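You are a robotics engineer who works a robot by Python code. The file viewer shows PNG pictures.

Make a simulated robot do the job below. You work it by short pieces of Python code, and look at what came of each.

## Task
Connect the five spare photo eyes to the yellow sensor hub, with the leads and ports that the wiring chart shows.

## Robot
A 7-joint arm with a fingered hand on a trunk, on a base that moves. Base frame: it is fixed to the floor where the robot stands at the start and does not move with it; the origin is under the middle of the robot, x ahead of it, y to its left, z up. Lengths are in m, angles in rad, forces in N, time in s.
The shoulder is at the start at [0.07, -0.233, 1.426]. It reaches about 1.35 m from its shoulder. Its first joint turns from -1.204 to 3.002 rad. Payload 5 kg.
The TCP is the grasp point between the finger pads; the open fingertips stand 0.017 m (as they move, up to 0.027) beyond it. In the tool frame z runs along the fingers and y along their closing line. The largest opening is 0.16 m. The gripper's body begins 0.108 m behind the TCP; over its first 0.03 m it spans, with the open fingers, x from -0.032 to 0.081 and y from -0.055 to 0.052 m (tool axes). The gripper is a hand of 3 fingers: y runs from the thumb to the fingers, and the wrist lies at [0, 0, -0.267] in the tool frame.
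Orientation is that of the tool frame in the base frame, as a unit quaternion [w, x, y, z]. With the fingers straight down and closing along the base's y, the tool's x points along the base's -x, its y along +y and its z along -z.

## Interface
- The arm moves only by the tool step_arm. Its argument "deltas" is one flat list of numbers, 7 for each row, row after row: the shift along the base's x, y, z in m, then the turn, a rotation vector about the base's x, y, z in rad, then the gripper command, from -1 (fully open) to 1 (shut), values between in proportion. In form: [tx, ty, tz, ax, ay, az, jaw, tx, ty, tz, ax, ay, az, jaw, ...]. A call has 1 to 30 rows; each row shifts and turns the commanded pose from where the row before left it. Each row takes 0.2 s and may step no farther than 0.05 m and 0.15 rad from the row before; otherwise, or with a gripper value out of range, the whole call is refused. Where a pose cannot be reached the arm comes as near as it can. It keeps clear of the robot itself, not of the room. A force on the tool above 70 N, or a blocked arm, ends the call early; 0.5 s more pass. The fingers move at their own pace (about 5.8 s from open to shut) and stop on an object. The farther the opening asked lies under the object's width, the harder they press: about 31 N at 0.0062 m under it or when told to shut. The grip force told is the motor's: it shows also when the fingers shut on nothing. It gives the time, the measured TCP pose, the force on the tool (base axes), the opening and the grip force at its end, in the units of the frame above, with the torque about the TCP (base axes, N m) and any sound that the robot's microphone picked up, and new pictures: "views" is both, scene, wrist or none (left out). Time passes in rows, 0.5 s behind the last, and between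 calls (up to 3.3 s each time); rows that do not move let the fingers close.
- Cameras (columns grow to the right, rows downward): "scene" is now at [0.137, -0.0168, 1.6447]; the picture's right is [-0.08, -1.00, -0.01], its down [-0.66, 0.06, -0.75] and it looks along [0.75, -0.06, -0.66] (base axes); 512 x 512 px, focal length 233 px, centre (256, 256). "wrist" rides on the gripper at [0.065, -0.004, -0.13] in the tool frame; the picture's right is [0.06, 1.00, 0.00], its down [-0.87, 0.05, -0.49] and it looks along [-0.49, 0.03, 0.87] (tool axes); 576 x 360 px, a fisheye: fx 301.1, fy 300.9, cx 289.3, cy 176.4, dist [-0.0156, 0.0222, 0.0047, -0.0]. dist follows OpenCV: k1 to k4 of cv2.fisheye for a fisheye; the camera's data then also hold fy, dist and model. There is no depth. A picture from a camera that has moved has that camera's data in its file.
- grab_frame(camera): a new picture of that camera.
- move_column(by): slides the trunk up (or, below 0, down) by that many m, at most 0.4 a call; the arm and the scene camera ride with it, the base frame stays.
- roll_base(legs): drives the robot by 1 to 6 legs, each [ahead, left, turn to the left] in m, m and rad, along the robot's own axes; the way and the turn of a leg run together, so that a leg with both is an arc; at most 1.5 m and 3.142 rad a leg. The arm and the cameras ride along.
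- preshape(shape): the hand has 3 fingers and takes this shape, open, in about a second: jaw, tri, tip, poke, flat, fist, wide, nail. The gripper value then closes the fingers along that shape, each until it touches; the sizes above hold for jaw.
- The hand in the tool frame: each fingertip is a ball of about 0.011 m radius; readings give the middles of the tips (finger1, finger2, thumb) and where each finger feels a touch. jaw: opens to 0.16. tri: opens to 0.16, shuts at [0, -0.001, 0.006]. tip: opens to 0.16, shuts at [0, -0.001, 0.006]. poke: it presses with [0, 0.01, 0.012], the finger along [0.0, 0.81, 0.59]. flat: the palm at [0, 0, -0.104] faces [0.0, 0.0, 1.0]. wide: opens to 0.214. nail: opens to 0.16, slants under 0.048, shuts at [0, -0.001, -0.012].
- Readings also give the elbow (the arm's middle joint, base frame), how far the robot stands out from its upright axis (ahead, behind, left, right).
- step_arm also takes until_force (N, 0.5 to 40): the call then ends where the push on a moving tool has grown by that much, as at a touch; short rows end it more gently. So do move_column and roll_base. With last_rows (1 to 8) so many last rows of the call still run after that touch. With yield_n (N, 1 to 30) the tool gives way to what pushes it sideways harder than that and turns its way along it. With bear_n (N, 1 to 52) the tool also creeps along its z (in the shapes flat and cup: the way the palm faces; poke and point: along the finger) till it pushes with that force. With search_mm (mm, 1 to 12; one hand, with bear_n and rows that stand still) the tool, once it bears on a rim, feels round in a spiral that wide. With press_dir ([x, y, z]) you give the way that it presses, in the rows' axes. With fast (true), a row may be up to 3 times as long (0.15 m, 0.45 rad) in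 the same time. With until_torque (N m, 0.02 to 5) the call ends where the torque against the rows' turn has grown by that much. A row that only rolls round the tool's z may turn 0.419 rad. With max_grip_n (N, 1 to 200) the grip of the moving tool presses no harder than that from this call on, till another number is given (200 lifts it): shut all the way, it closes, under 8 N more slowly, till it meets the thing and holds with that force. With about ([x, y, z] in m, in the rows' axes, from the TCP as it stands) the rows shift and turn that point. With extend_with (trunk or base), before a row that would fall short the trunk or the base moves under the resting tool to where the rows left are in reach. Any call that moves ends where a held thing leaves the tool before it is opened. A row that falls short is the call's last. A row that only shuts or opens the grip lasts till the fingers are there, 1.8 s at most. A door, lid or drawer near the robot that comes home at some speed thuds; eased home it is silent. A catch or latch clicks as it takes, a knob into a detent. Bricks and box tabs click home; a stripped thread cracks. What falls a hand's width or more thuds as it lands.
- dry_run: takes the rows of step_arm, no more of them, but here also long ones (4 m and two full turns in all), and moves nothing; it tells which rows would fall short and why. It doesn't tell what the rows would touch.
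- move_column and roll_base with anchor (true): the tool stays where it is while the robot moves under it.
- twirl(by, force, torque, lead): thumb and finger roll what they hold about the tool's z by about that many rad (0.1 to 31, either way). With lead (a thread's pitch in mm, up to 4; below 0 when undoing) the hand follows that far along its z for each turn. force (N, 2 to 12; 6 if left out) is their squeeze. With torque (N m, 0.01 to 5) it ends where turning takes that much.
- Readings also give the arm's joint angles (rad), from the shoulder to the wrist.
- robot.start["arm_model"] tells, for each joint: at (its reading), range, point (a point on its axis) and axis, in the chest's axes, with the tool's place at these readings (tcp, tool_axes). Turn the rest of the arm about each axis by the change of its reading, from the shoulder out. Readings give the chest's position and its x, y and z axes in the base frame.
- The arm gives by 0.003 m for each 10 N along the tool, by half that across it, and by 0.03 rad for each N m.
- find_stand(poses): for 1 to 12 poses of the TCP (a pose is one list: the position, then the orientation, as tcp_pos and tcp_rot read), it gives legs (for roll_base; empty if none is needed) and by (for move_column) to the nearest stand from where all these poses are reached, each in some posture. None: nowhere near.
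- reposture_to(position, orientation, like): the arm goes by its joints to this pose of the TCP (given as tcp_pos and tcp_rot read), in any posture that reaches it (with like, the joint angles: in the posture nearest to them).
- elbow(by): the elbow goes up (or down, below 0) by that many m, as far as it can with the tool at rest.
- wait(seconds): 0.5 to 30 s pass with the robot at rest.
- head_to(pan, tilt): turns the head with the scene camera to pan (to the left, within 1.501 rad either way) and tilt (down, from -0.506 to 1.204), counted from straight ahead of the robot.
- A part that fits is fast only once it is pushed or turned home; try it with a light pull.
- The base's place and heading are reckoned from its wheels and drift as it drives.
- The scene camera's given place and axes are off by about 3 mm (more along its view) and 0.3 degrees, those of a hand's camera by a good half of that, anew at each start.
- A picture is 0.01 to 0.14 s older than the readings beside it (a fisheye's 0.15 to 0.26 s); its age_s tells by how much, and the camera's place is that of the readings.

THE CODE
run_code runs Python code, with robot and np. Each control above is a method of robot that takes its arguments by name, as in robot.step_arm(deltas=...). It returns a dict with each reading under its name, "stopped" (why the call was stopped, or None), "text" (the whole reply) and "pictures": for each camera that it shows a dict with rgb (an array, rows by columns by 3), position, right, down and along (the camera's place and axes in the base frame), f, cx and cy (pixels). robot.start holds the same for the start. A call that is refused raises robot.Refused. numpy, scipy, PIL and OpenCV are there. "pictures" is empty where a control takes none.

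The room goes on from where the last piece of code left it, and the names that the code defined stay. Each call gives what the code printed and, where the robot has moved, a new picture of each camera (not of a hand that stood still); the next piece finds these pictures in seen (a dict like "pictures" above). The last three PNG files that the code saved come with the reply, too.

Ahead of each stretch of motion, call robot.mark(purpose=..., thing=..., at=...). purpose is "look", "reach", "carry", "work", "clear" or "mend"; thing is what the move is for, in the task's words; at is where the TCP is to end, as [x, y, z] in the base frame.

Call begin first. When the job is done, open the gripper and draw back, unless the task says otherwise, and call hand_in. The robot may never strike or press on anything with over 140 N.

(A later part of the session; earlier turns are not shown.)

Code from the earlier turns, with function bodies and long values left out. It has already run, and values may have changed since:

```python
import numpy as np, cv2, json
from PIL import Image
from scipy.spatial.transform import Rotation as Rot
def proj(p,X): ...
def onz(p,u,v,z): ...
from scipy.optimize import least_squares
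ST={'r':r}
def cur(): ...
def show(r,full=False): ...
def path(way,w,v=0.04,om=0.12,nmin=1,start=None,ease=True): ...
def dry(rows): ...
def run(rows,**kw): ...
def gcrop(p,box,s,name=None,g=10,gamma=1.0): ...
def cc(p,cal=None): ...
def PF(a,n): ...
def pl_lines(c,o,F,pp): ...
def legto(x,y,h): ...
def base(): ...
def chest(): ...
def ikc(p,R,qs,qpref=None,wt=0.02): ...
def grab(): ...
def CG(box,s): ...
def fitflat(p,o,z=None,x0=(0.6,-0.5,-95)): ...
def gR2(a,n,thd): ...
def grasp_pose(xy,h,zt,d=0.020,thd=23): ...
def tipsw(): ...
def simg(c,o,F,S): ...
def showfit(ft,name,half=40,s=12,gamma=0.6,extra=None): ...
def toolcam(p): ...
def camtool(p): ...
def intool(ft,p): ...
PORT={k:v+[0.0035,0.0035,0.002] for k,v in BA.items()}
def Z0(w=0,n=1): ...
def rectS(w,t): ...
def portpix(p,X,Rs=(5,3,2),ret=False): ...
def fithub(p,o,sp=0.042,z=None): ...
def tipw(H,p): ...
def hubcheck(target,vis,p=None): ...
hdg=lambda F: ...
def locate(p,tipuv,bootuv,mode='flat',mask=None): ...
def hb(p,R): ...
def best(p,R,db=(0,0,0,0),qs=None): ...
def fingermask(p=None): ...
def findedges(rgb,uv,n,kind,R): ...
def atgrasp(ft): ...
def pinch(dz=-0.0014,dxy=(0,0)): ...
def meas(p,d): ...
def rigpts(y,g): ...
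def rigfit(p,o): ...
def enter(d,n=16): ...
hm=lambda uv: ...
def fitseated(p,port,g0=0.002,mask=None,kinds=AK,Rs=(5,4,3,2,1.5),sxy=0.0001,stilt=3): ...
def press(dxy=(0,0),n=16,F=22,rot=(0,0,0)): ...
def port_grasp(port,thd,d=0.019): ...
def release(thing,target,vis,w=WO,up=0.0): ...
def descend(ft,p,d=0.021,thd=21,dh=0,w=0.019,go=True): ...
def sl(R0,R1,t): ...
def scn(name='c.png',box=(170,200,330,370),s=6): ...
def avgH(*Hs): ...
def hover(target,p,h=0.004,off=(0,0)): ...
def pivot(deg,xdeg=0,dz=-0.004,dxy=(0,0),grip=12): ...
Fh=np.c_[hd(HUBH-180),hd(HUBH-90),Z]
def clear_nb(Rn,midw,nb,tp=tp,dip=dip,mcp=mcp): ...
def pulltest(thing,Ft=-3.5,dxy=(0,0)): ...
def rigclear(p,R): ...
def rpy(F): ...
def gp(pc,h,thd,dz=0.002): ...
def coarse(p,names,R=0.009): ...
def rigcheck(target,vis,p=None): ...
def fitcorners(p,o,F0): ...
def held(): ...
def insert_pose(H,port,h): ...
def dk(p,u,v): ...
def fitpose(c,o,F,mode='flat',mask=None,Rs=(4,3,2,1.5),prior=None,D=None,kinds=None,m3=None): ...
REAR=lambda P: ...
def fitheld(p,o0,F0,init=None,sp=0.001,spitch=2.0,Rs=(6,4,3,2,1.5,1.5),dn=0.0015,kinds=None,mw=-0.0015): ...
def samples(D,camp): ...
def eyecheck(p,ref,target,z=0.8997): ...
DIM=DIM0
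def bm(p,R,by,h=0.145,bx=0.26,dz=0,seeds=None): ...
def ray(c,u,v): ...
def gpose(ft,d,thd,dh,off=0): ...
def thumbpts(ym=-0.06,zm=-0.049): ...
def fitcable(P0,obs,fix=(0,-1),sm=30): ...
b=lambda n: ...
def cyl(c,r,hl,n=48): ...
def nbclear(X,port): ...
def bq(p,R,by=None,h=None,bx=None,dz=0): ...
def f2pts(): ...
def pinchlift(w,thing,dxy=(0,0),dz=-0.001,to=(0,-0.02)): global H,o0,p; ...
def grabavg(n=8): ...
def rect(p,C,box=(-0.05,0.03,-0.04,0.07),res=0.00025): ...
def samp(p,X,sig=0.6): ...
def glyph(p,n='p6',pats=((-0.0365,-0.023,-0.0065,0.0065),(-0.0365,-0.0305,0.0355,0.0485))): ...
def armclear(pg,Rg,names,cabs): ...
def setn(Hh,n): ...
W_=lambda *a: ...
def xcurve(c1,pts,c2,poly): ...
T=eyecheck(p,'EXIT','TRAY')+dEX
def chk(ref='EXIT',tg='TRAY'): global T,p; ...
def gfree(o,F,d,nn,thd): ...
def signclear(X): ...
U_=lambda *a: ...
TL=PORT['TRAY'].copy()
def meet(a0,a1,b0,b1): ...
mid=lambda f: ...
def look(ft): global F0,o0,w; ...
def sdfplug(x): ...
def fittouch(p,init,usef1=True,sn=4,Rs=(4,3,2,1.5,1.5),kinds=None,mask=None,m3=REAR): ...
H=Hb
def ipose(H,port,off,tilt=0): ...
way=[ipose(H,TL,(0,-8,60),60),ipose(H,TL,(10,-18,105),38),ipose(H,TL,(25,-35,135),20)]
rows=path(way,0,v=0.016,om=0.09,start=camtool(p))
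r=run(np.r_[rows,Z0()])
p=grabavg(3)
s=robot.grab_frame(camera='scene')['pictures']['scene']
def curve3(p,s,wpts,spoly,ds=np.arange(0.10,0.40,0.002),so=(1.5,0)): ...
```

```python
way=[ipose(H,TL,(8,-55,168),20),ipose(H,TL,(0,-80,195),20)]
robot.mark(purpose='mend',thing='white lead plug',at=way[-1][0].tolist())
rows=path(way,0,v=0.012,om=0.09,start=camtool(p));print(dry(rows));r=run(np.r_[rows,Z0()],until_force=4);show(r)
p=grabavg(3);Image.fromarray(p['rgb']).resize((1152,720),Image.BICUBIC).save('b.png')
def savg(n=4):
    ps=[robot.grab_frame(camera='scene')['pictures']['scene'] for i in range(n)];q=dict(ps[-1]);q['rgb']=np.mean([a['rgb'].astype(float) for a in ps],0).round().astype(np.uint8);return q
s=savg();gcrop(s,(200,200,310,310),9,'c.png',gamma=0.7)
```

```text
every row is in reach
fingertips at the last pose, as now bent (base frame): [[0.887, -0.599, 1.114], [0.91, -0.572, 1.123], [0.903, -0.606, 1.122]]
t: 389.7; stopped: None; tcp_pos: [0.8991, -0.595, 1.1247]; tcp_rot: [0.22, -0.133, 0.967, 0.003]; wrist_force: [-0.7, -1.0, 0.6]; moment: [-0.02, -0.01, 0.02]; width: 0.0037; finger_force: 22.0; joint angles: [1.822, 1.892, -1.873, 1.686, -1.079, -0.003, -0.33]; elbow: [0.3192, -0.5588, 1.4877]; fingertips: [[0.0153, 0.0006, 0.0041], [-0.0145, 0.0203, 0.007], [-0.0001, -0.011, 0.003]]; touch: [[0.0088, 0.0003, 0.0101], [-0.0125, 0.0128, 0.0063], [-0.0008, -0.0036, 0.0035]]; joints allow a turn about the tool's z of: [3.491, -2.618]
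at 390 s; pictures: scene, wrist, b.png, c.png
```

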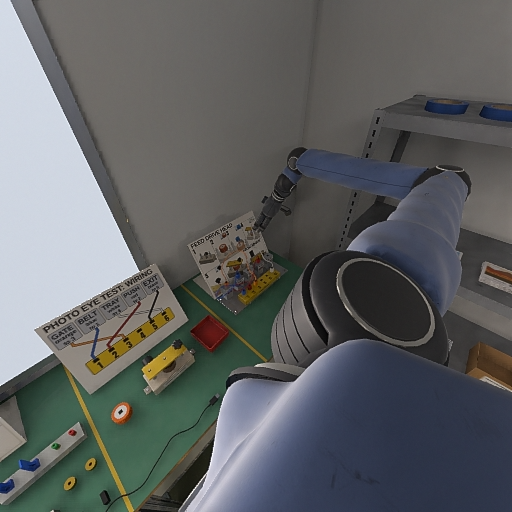

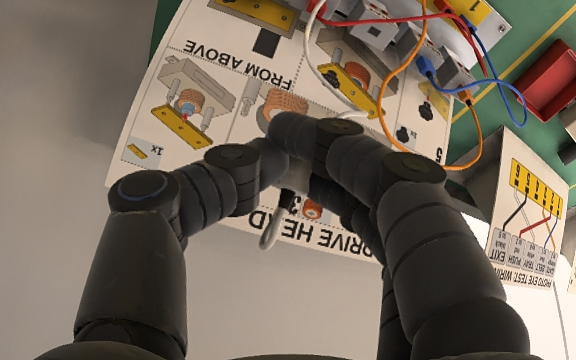

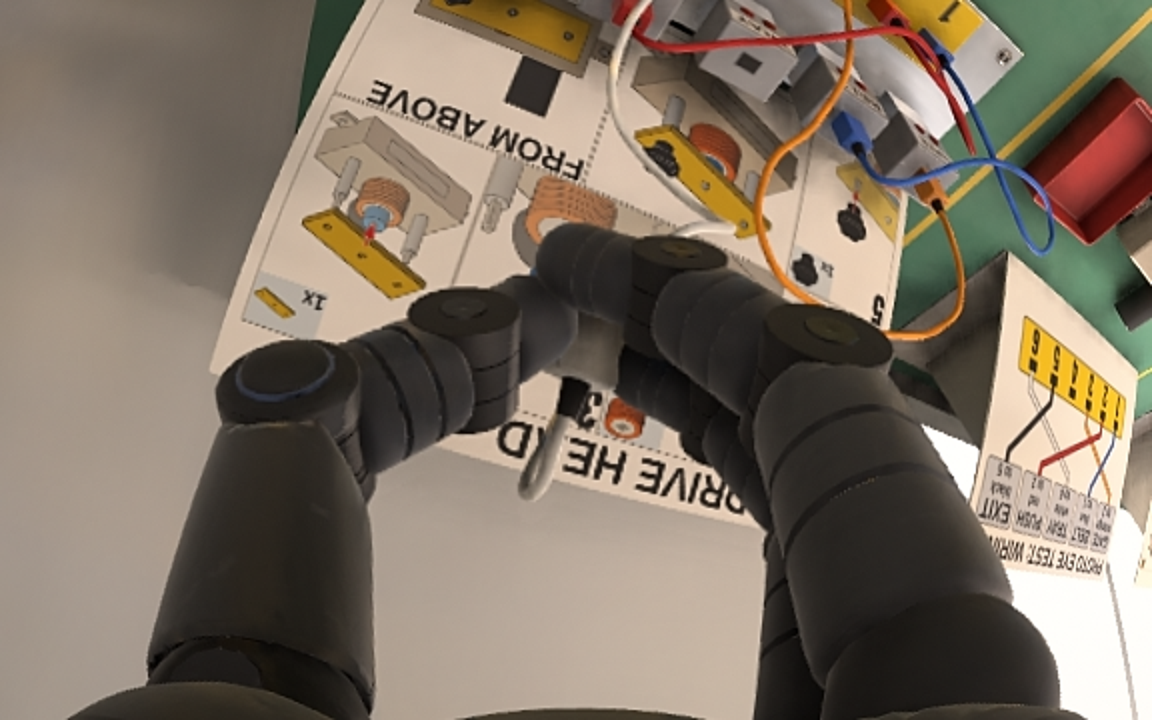

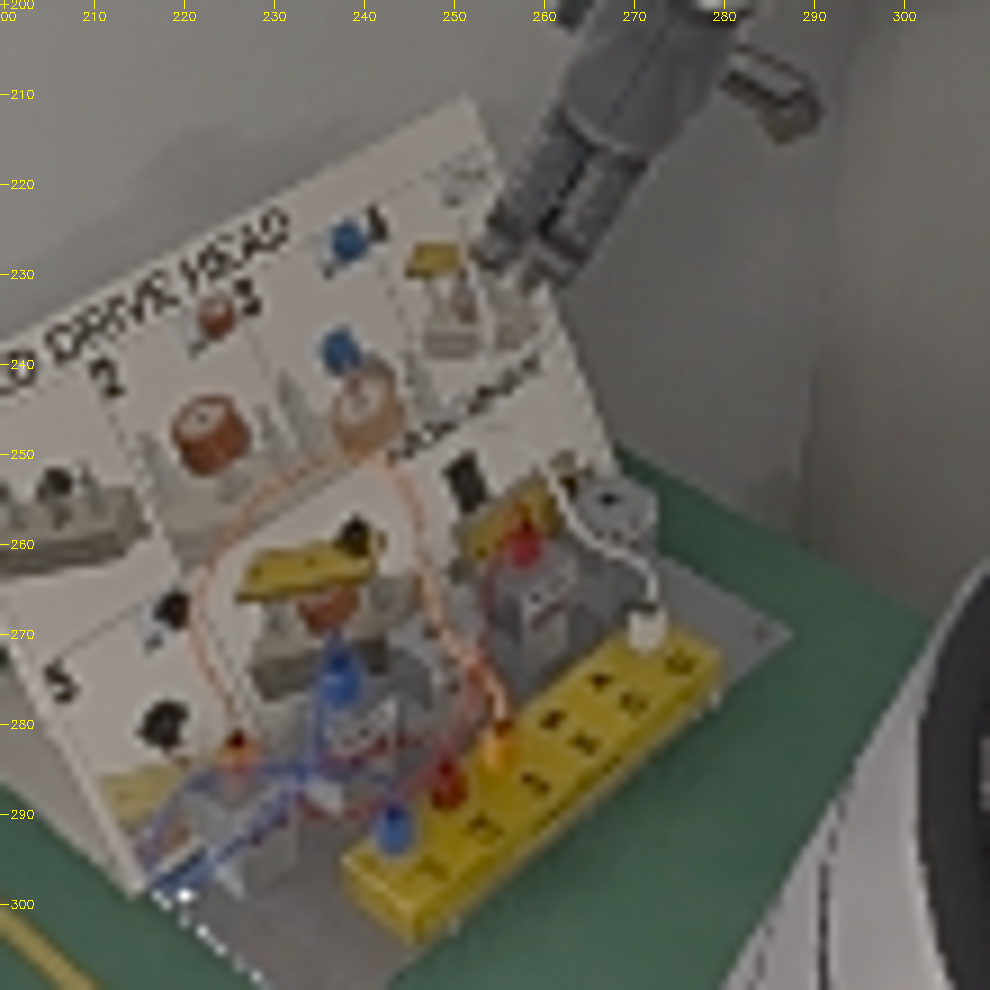

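```python
way=[ipose(H,TL,(22,-70,140),20),ipose(H,TL,(32,-45,85),20)]
robot.mark(purpose='carry',thing='white lead plug',at=ipose(H,TL,(0,0,5),20)[0].tolist())
rows=path(way,0,v=0.018,om=0.09,start=camtool(p));r=run(np.r_[rows,Z0()]);show(r)
def look2():
    global p,s
    p=grabavg(3);Image.fromarray(p['rgb']).resize((1152,720),Image.BICUBIC).save('b.png')
    s=savg();u,v=np.round(proj(s,TL)).astype(int);gcrop(s,(u-50,v-60,u+60,v+50),9,'c.png',gamma=0.7)
look2()
```

```text
t: 392.1; stopped: None; tcp_pos: [0.9337, -0.563, 1.0142]; tcp_rot: [0.222, -0.133, 0.966, 0.0]; wrist_force: [-0.4, -0.5, 0.3]; moment: [0.02, 0.0, -0.04]; width: 0.0039; finger_force: 22.0; joint angles: [1.841, 1.787, -2.182, 1.642, -0.782, -0.028, -0.283]; elbow: [0.3739, -0.5623, 1.492]; fingertips: [[0.0151, -0.0011, 0.0035], [-0.0145, 0.0203, 0.007], [-0.0001, -0.011, 0.003]]; touch: [[0.0085, 0.0007, 0.0089], [-0.0119, 0.0133, 0.006], [-0.0001, -0.0032, 0.0037]]; joints allow a turn about the tool's z of: [3.491, -2.793]
at 392 s; pictures: scene, wrist, b.png, c.png
```

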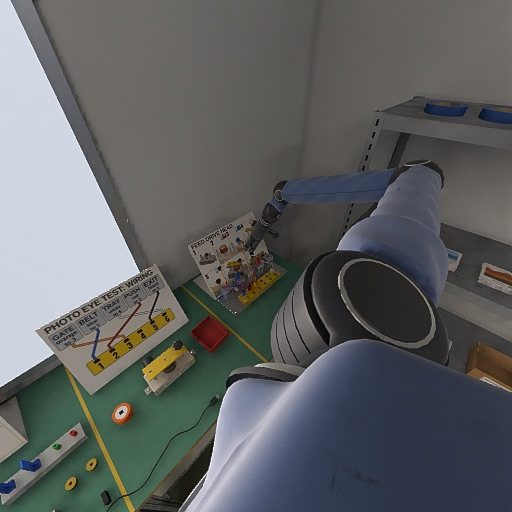

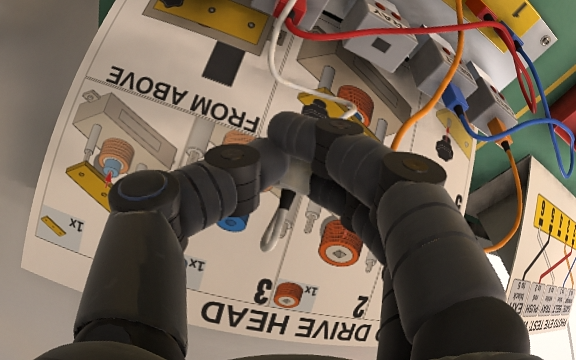

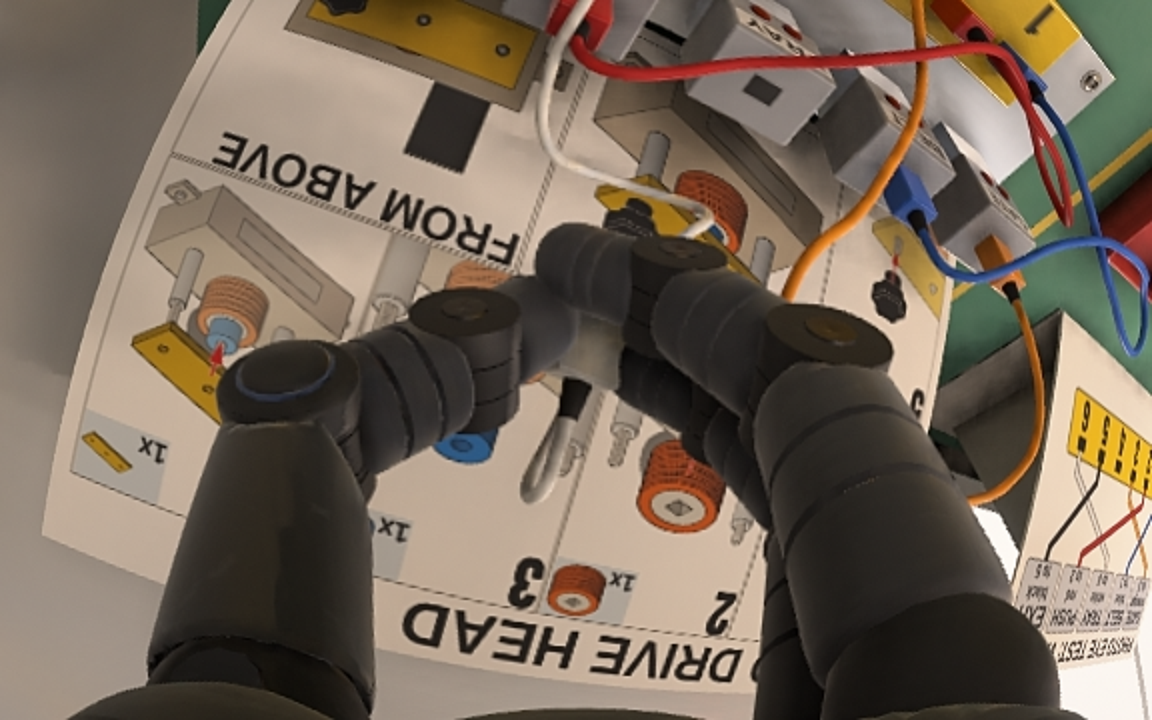

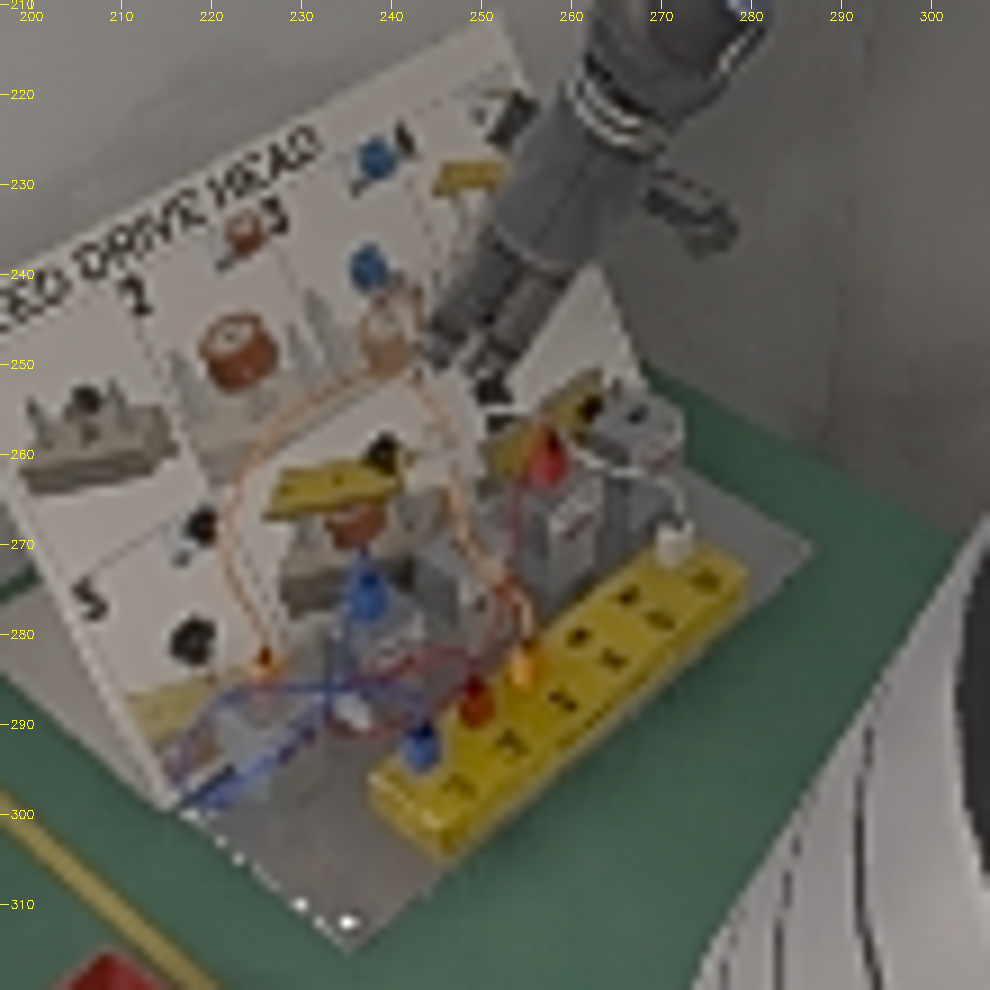

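```python
q=portpix(p,TL+coarse(p,('TRAY',)),Rs=(3,2,1.5));X=onz(cc(p),*q[0],0.8997);print(q,X)
way=[ipose(H,TL,(19,-15,55),20),ipose(H,TL,(11,-3,28),20)]
rows=path(way,0,v=0.014,om=0.09,start=camtool(p));r=run(np.r_[rows,Z0()]);show(r)
look2();gcrop(p,(200,20,440,260),4,'a.png',g=20,gamma=0.7)
```

```text
(array([380.8013,  44.7037]), np.float64(12.8), np.float64(8.9), 0.06) [ 0.9051 -0.5104  0.8997]
t: 394.3; stopped: None; tcp_pos: [0.9198, -0.5174, 0.957]; tcp_rot: [0.219, -0.132, 0.967, 0.004]; wrist_force: [-0.3, -0.3, 0.1]; moment: [0.02, -0.03, 0.0]; width: 0.0039; finger_force: 21.9; joint angles: [1.63, 1.73, -2.169, 1.707, -0.59, -0.061, -0.19]; elbow: [0.3958, -0.5602, 1.5087]; fingertips: [[0.0151, -0.0011, 0.0035], [-0.0145, 0.0203, 0.007], [-0.0001, -0.011, 0.003]]; touch: [[0.0096, 0.0001, 0.0092], [-0.0117, 0.0133, 0.0064], [-0.0009, -0.003, 0.0038]]; joints allow a turn about the tool's z of: [3.316, -2.793]
at 394 s; pictures: scene, wrist, b.png, c.png, a.png
```

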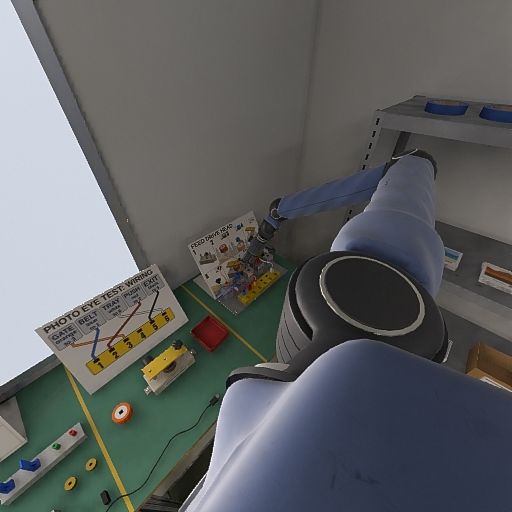

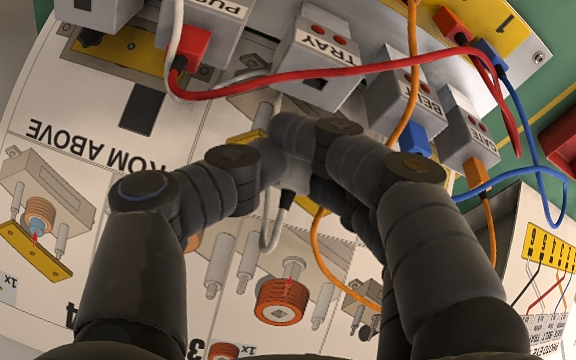

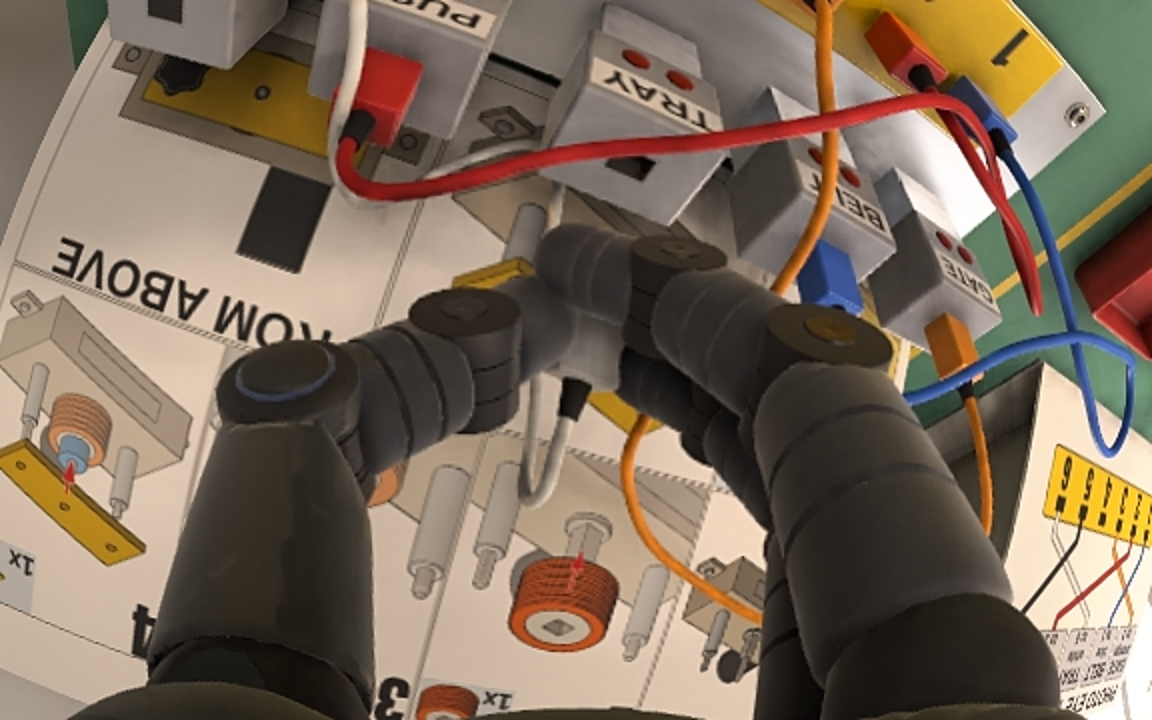

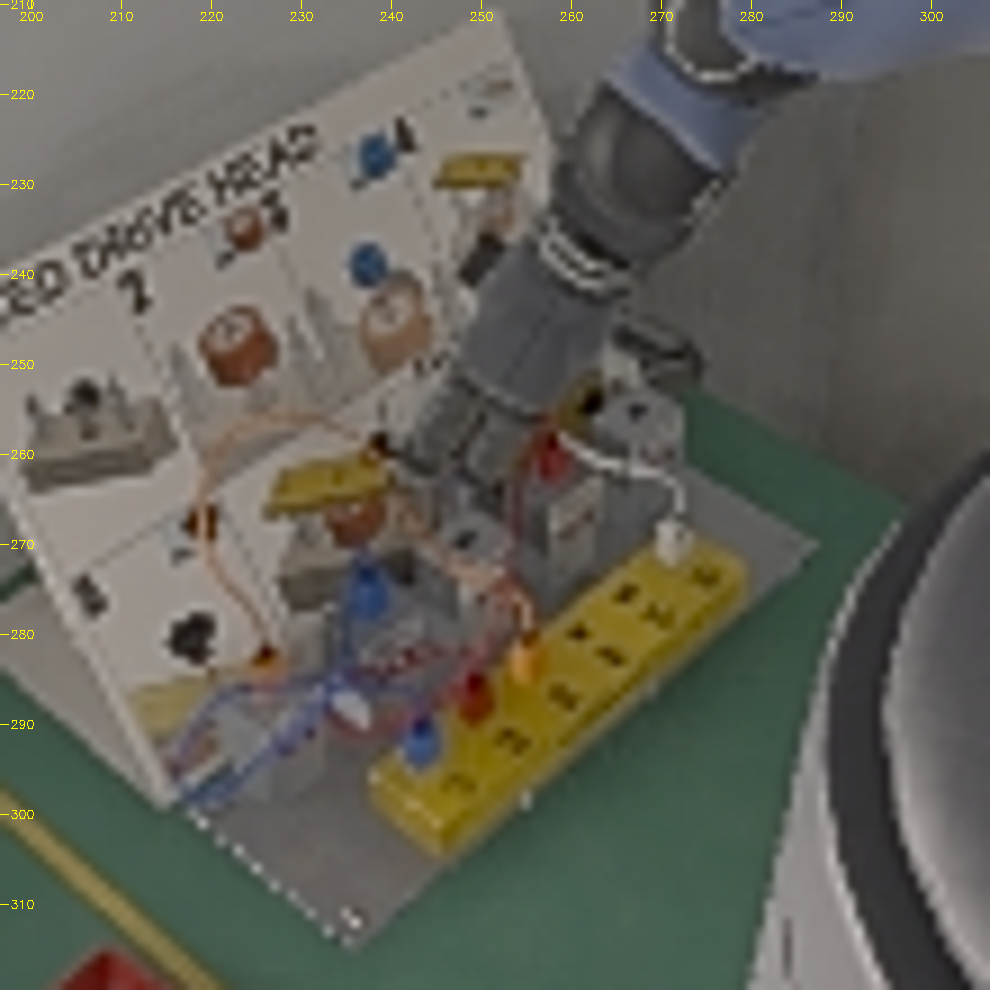

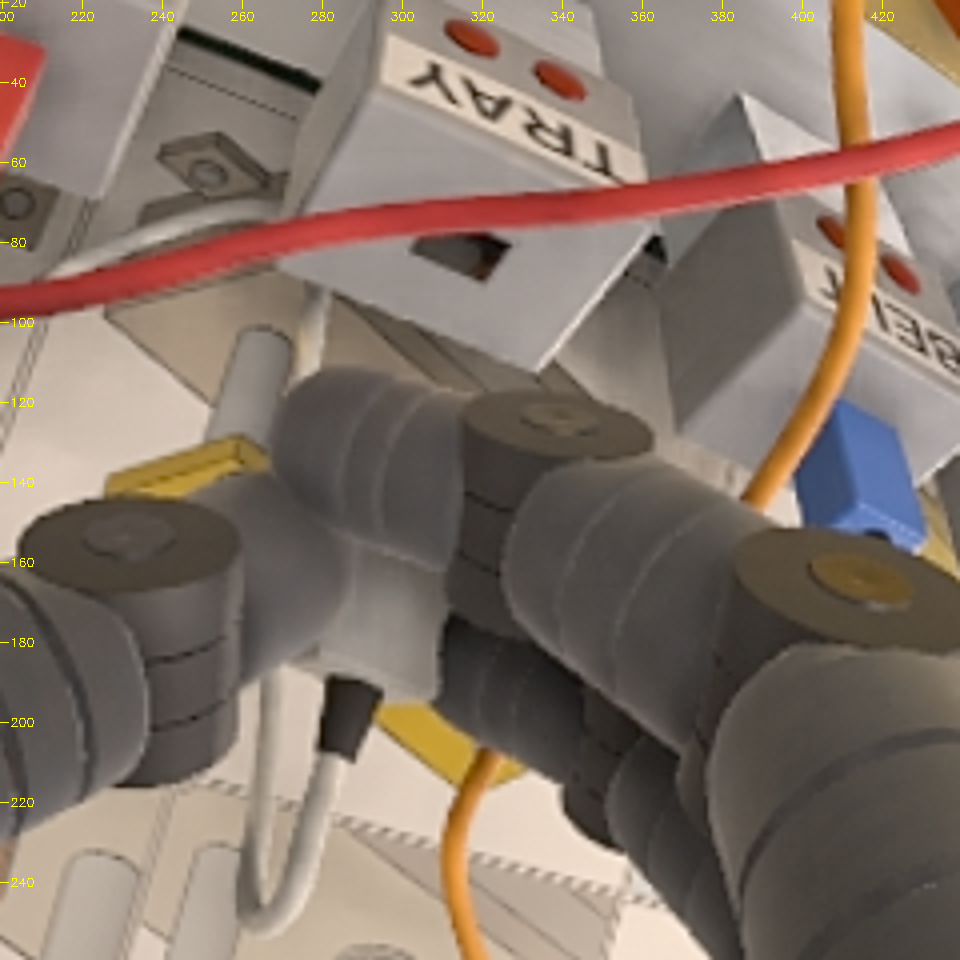

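```python
p=grabavg(8)
Hb=fittouch(p,(H['o'],H['F']));Hc=fittouch(p,(H['o'],H['F']),usef1=False);showfit(Hb,'a.png');print(Hb['F'])
gcrop(p,(270,50,370,120),12,'b.png',g=5)
for u in [(302.5,81.3),(321,90),(327.5,80.6),(334,112),(365.5,72),(294,38)]: print(u,(1e3*(onz(cc(p),*u,0.8997)-TL)@Fh).round(1))
for h in (Hb,Hc):
    t_,F_=tipw(h,p);print((1e3*(t_-TL)@Fh).round(1),(Fh.T@F_).round(2).tolist())
```

```text
rms 0.46 45 prior [ 0.7  0.  -0.1  0.   0.4] theta 54.8 tip [13.6 11.1 23.5]
 tips [[-1.2, -12.9, 14.6], [-17.4, 16.8, 0.3], [-15.7, -17.6, 4.8]] touch [[-1.9, -9.8, 7.3], [-17.2, 9.3, 0.9], [-14.0, -9.7, 5.4]]
rms 0.41 46 prior [ 0.7 -0.1 -0.5  0.3  0. ] theta 54.1 tip [11.9 11.2 26. ]
 tips [[-1.6, -13.3, 17.5], [-17.5, 16.2, 2.6], [-16.0, -18.1, 7.5]] touch [[-2.2, -10.3, 10.1], [-17.3, 8.7, 3.2], [-14.3, -10.2, 8.0]]
[[ 0.7833 -0.3115  0.538 ]
 [ 0.2328  0.9494  0.2107]
 [ 0.5764  0.0398 -0.8162]]
(302.5, 81.3) [ 4.4 -5.6 -0.4]
(321, 90) [ 4.7  7.1 -0.4]
(327.5, 80.6) [-3.4  6.9 -0.4]
(334, 112) [16.2 23.1 -0.4]
(365.5, 72) [-20.1  22.6  -0.4]
(294, 38) [-19.7 -22.7  -0.4]
[ 9.6  2.4 27.4] [[-0.5, -0.06, -0.86], [0.01, 1.0, -0.08], [-0.87, 0.05, 0.5]]
[11.9  3.4 25.9] [[-0.49, -0.08, -0.87], [0.02, 1.0, -0.1], [-0.87, 0.06, 0.49]]
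at 394 s; pictures: a.png, b.png
```

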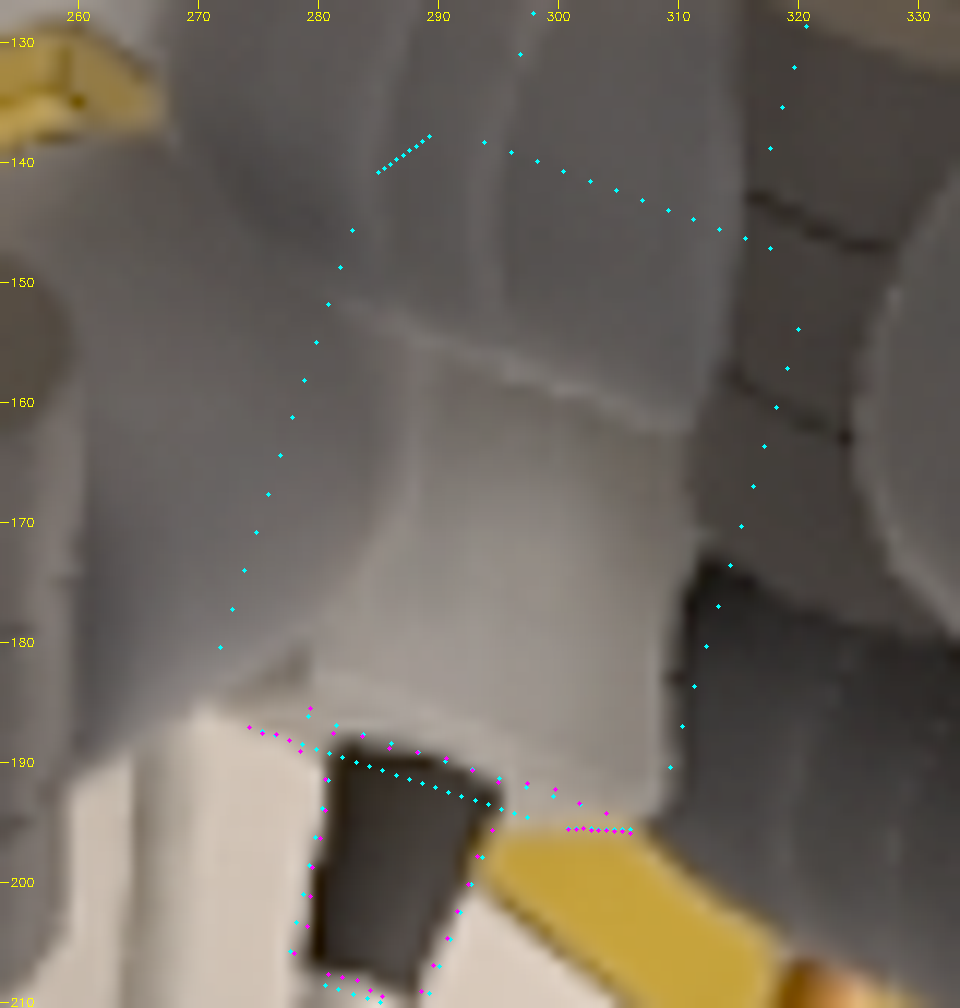

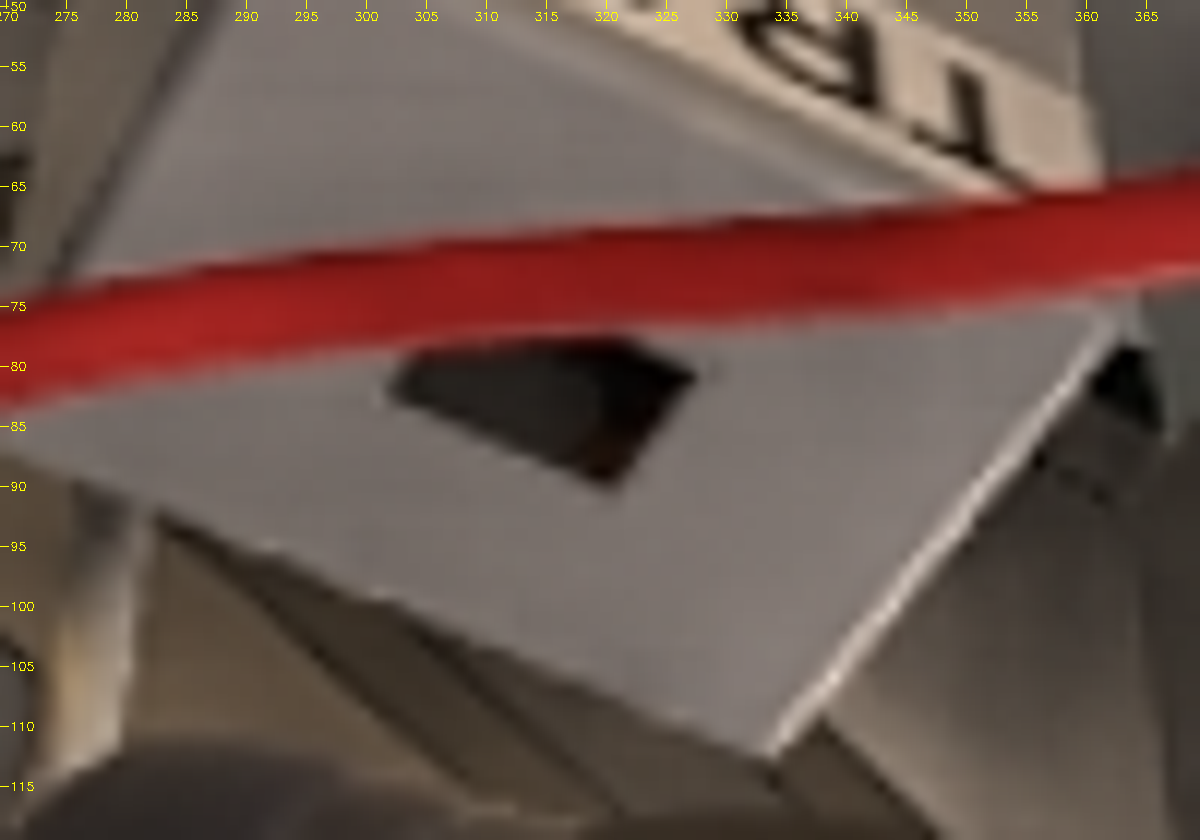

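```python
p=grabavg(16)
def enh(p,box,s,lo,hi,name=None):
    q=dict(p);g=p['rgb'].astype(float);q['rgb']=np.clip((g-lo)/(hi-lo)*255,0,255).astype(np.uint8);return gcrop(q,box,s,name,g=5)
print(p['rgb'][178:194,285].tolist(),p['rgb'][184:199,301].tolist())
enh(p,(262,165,318,215),18,40,130,'a.png')
def wire(p,Hh,box=(262,135,325,215),s=12,lo=10,hi=170,name='b.png'):
    im=enh(p,box,s,lo,hi);c=toolcam(p);T=lambda X:tuple(int(round(x)) for x in (proj(c,Hh['o']+Hh['F']@np.array(X))-box[:2]+.5)*s)
    L,W,Tk=DIM['L'],DIM['W']/2,DIM['T']/2
    cs=[(W,Tk),(-W,Tk),(-W,-Tk),(W,-Tk)]
    for i in range(4):
        a,b=cs[i],cs[(i+1)%4];cv2.line(im,T((-L,*a)),T((-L,*b)),(0,255,255),1);cv2.line(im,T((-L,*a)),T((0,*a)),(0,255,0),1)
    for x,rr in ((-L,DIM['r0']),(-L-DIM['bl'],DIM['r1'])):
        for k in range(24): cv2.circle(im,T((x,rr*np.cos(k*np.pi/12),rr*np.sin(k*np.pi/12))),1,(255,0,255),-1)
    Image.fromarray(im).save(name)
wire(p,H,name='b.png');wire(p,Hb,name='c.png')
```

```text
[[113, 104, 96], [114, 105, 97], [118, 108, 100], [122, 111, 103], [122, 112, 103], [125, 114, 105], [133, 123, 113], [134, 123, 114], [129, 118, 109], [133, 124, 114], [91, 84, 76], [48, 42, 35], [14, 9, 4], [18, 14, 9], [19, 15, 11], [20, 16, 13]] [[110, 102, 93], [111, 102, 93], [110, 101, 92], [109, 100, 91], [108, 98, 89], [110, 100, 91], [115, 105, 95], [117, 107, 96], [120, 109, 98], [128, 115, 103], [143, 126, 107], [154, 128, 90], [158, 122, 58], [163, 119, 33], [166, 120, 24]]
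at 394 s; pictures: a.png, b.png, c.png
```

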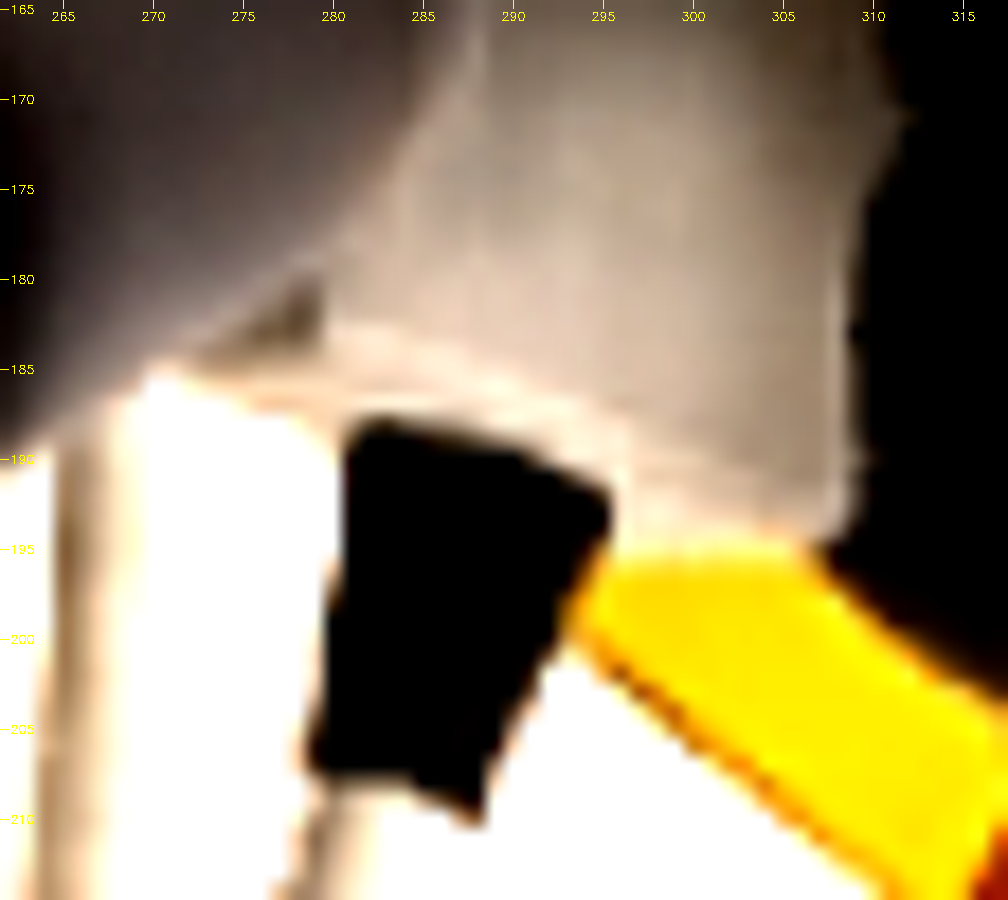

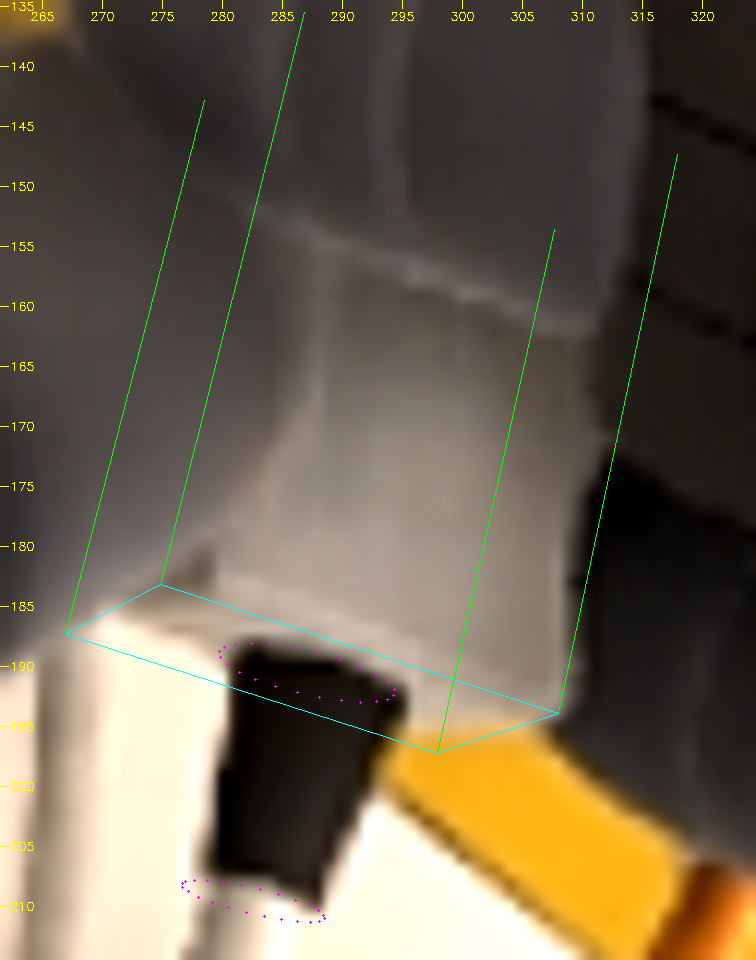

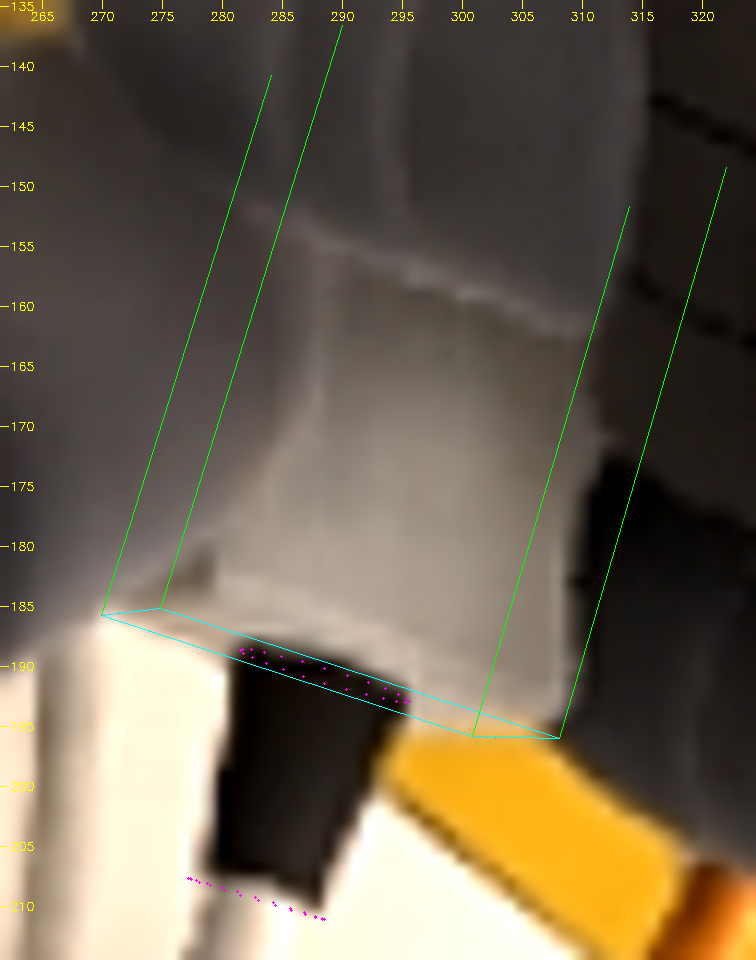

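```python
def manfit(p,H0,lines,pts=(),usef1=True,sn=6):
    c=toolcam(p);tp=np.array(ST['r']['fingertips']);tc=ST['r']['touch']
    c2,c3=np.array(tc[1]),np.array(tc[2]);n2=tp[1]-c2;n3=c3-tp[2];wv=n2/np.linalg.norm(n2)+n3/np.linalg.norm(n3);wv/=np.linalg.norm(wv)
    def ap(x):
        F=H0['F']@Rot.from_rotvec(x[3:]).as_matrix();pv=np.array([-0.026,0,0]);return H0['o']+H0['F']@pv-F@pv+x[:3],F
    def f(x):
        a,B=ap(x);e=[];v=B.T@(c['position']-a);v=v[1:]/np.linalg.norm(v[1:]);sd=np.array([0,v[1],-v[0]]);fr=np.array([0,*v])
        L=DIM['L'];A0=np.array([-L,0,0]);A1=np.array([-L-DIM['bl'],0,0])
        for key,uvs in lines:
            if key=='bl': P=(A0-sd*DIM['r0'],A1-sd*DIM['r1'])
            elif key=='br': P=(A0+sd*DIM['r0'],A1+sd*DIM['r1'])
            elif key=='b0': P=(A0+fr*DIM['r0']-sd*.001,A0+fr*DIM['r0']+sd*.001)
            elif key=='b1': P=(A1+fr*DIM['rc']-sd*.001,A1+fr*DIM['rc']+sd*.001)
            else: P=key
            u0,u1=proj(c,a+B@np.array(P[0])),proj(c,a+B@np.array(P[1]));d=(u1-u0)/np.linalg.norm(u1-u0)
            e+=[((np.array(u)-u0)@[-d[1],d[0]])/0.4 for u in uvs]
        u=np.degrees(B.T@wv);m=B.T@((c2+c3)/2-a)
        e+=[u[0]/sn,u[2]/sn,m[1]/0.0008,max(0,abs(m[2])-0.005)/0.001,(sdfplug(B.T@(np.array(tc[0])-a))-0.0005)/0.001 if usef1 and tc[0] else 0]
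        return np.array(e)
    s_=least_squares(f,np.zeros(6),x_scale=[.001]*3+[.03]*3);o,F=ap(s_.x)
    print('res',s_.fun.round(1),'theta',round(np.degrees(np.arccos(F[2,0])),1),'tip',(1e3*(o+F@[0.012,0,0])).round(1))
    print(' tips',(1e3*(tp-o)@F).round(1).tolist(),'touch',[(1e3*(np.array(t)-o)@F).round(1).tolist() for t in tc if t])
    return dict(o=o,F=F)
L_,Wh,Th,b_=DIM['L'],DIM['W']/2,DIM['T']/2,0.0008
lines=[(((-L_,-Wh+b_/2,Th-b_/2),(0,-Wh+b_/2,Th-b_/2)),[(279.2,182)]),
(((-L_,Wh,Th-b_),(0,Wh,Th-b_)),[(309.0,191),(312.6,170.8)]),
(((-L_+b_,-Wh,Th),(-L_+b_,Wh,Th)),[(285,183.6),(301,190.3)]),
(((-L_,-Wh,-Th+b_),(-L_,Wh,-Th+b_)),[(275,187.2),(279,188.8),(296.5,195.8)]),
(((-L_,Wh-b_,-Th),(-L_,Wh-b_,Th)),[(300,195.3),(305,194.8)]),
(((-L_+b_/2,-Wh,-Th),(-L_+b_/2,-Wh,Th)),[(276,184.5)]),
(((-L_,-Wh,-Th+b_),(0,-Wh,-Th+b_)),[(269,185)]),
('bl',[(280.5,191),(278.6,205.5)]),('br',[(295.4,194),(288.7,209)]),('b0',[(288.5,188.9)]),('b1',[(283.5,207.8)])]
Hm=manfit(p,H,lines);Hn=manfit(p,H,lines,usef1=False);wire(p,Hm,name='a.png')
for h in (H,Hm,Hn):
    t_,F_=tipw(h,p);print((1e3*(t_-TL)@Fh).round(1),(Fh.T@F_).round(2).tolist())
```

```text
res [-0.5  0.  -2.5 -1.8  0.4 -1.6 -1.1  1.   1.   1.   2.4  0.8  0.2 -1.4 -1.8  2.5  0.5 -1.3  0.6  2.1 -0.6  0.   1.6] theta 48.1 tip [11.7  9.1 26.9]
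 tips [[-3.0, -15.2, 14.3], [-18.1, 16.8, 4.5], [-16.1, -17.8, 2.0]] touch [[-3.0, -10.7, 7.7], [-17.7, 9.3, 3.5], [-14.7, -10.2, 4.4]]
res [-0.5  0.4 -2.3 -1.8  0.3 -1.6 -1.2  0.8  0.8  1.   2.5  0.1  0.5 -1.3 -1.9  2.2  0.5 -0.8  0.7  2.  -1.4  0.4  0. ] theta 47.7 tip [10.6  9.3 28.4]
 tips [[-3.5, -15.9, 15.9], [-18.3, 16.1, 5.8], [-16.6, -18.5, 3.6]] touch [[-3.4, -11.5, 9.2], [-18.0, 8.6, 4.8], [-15.1, -10.9, 5.9]]
[13.4  0.4 26.2] [[-0.34, -0.0, -0.94], [0.0, 1.0, -0.0], [-0.94, 0.0, 0.34]]
[13.3  1.5 25.3] [[-0.39, 0.12, -0.91], [-0.0, 0.99, 0.13], [-0.92, -0.05, 0.39]]
[14.7  2.3 24.4] [[-0.39, 0.11, -0.92], [0.0, 0.99, 0.12], [-0.92, -0.04, 0.39]]
at 394 s; pictures: a.png
```

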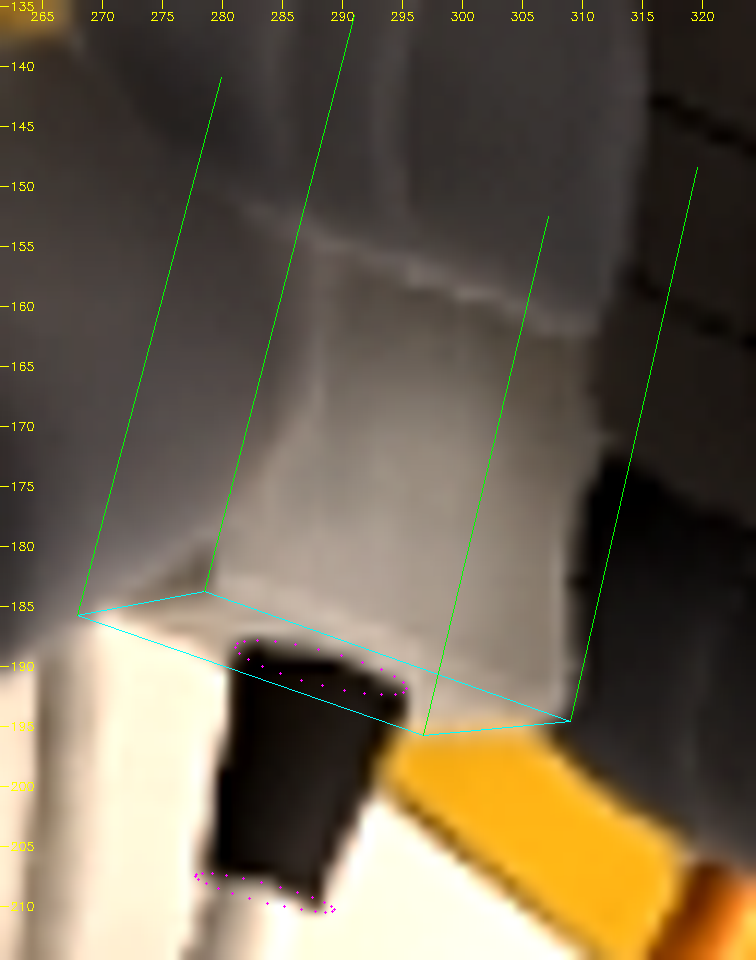

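```python
H=avgH(Hm,Hm,Hm,H);pref=p;Tref=TL+Fh@[0.0006,0.0006,-0.0004]
way=[ipose(H,Tref,(7,0,12),16),ipose(H,Tref,(0.3,0,5),13)]
robot.mark(purpose='carry',thing='white lead plug',at=way[-1][0].tolist())
rows=path(way,0,v=0.006,om=0.06,start=camtool(p));print(dry(rows));r=run(np.r_[rows,Z0()]);show(r)
look2();gcrop(p,(200,20,440,260),4,'a.png',g=20,gamma=0.7)
from scipy.ndimage import map_coordinates,gaussian_filter
from scipy.optimize import minimize
def track(p0,p1,X,free=2):
    g0=gaussian_filter(p0['rgb'].astype(float)[...,1],0.7);g1=gaussian_filter(p1['rgb'].astype(float)[...,1],0.7);c0,c1=cc(p0),cc(p1)
    sm=lambda g,c,Y:map_coordinates(g,np.array([proj(c,y) for y in Y]).T[::-1],order=1)
    a=sm(g0,c0,X)
    def f(d):
        b=sm(g1,c1,X+np.r_[d,np.zeros(3-free)]/1e3);return -np.corrcoef(a,b)[0,1]
    g=min(([x,y]+[0]*(free-2) for x in range(-3,4) for y in range(-3,4)),key=lambda d:f(np.array(d,float)))
    s_=minimize(f,np.array(g,float),method='Nelder-Mead',options=dict(xatol=0.03,fatol=1e-4,initial_simplex=np.array(g,float)+np.r_[np.zeros((1,free)),0.5*np.eye(free)]))
    return np.r_[s_.x,np.zeros(3-free)]/1e3,-s_.fun
LAB=np.array([[-16,y,z] for y in np.arange(-20,12,0.8) for z in np.arange(-13,-2,1.0)])@Fh.T/1e3
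def chk2():
    global T
    d,cq=track(pref,p,Tref+LAB);T=Tref+d;t_,F_=tipw(H,p);print('d',(1e3*d).round(1),round(cq,2),'tip-port',(1e3*(t_-T)@Fh).round(1),'axis',(F_[:,0]@Fh).round(2),'fingers',(1e3*(tipsw()-T)@Fh).round(1).tolist())
chk2()
```

```text
every row is in reach
fingertips at the last pose, as now bent (base frame): [[0.894, -0.522, 0.924], [0.912, -0.493, 0.937], [0.908, -0.527, 0.935]]
t: 395.8; stopped: None; tcp_pos: [0.9036, -0.5163, 0.9356]; tcp_rot: [0.298, -0.171, 0.939, 0.008]; wrist_force: [-0.2, -0.9, -0.1]; moment: [0.0, 0.0, 0.03]; width: 0.0039; finger_force: 21.8; joint angles: [1.45, 1.759, -2.175, 1.719, -0.248, 0.003, -0.302]; elbow: [0.3795, -0.5636, 1.5223]; fingertips: [[0.0151, -0.0011, 0.0035], [-0.0145, 0.0203, 0.007], [-0.0001, -0.011, 0.003]]; touch: [[0.0091, 0.0011, 0.0091], [-0.0121, 0.0133, 0.0061], [-0.0012, -0.0035, 0.0033]]; joints allow a turn about the tool's z of: [4.014, -2.793]
d [-1.6 -1.3  0. ] 0.96 tip-port [ 1.8 -0.   5. ] axis [-0.23  0.   -0.97] fingers [[-9.0, -13.1, 24.6], [5.2, 18.5, 36.5], [5.9, -16.1, 34.4]]
at 396 s; pictures: scene, wrist, b.png, c.png, a.png
```

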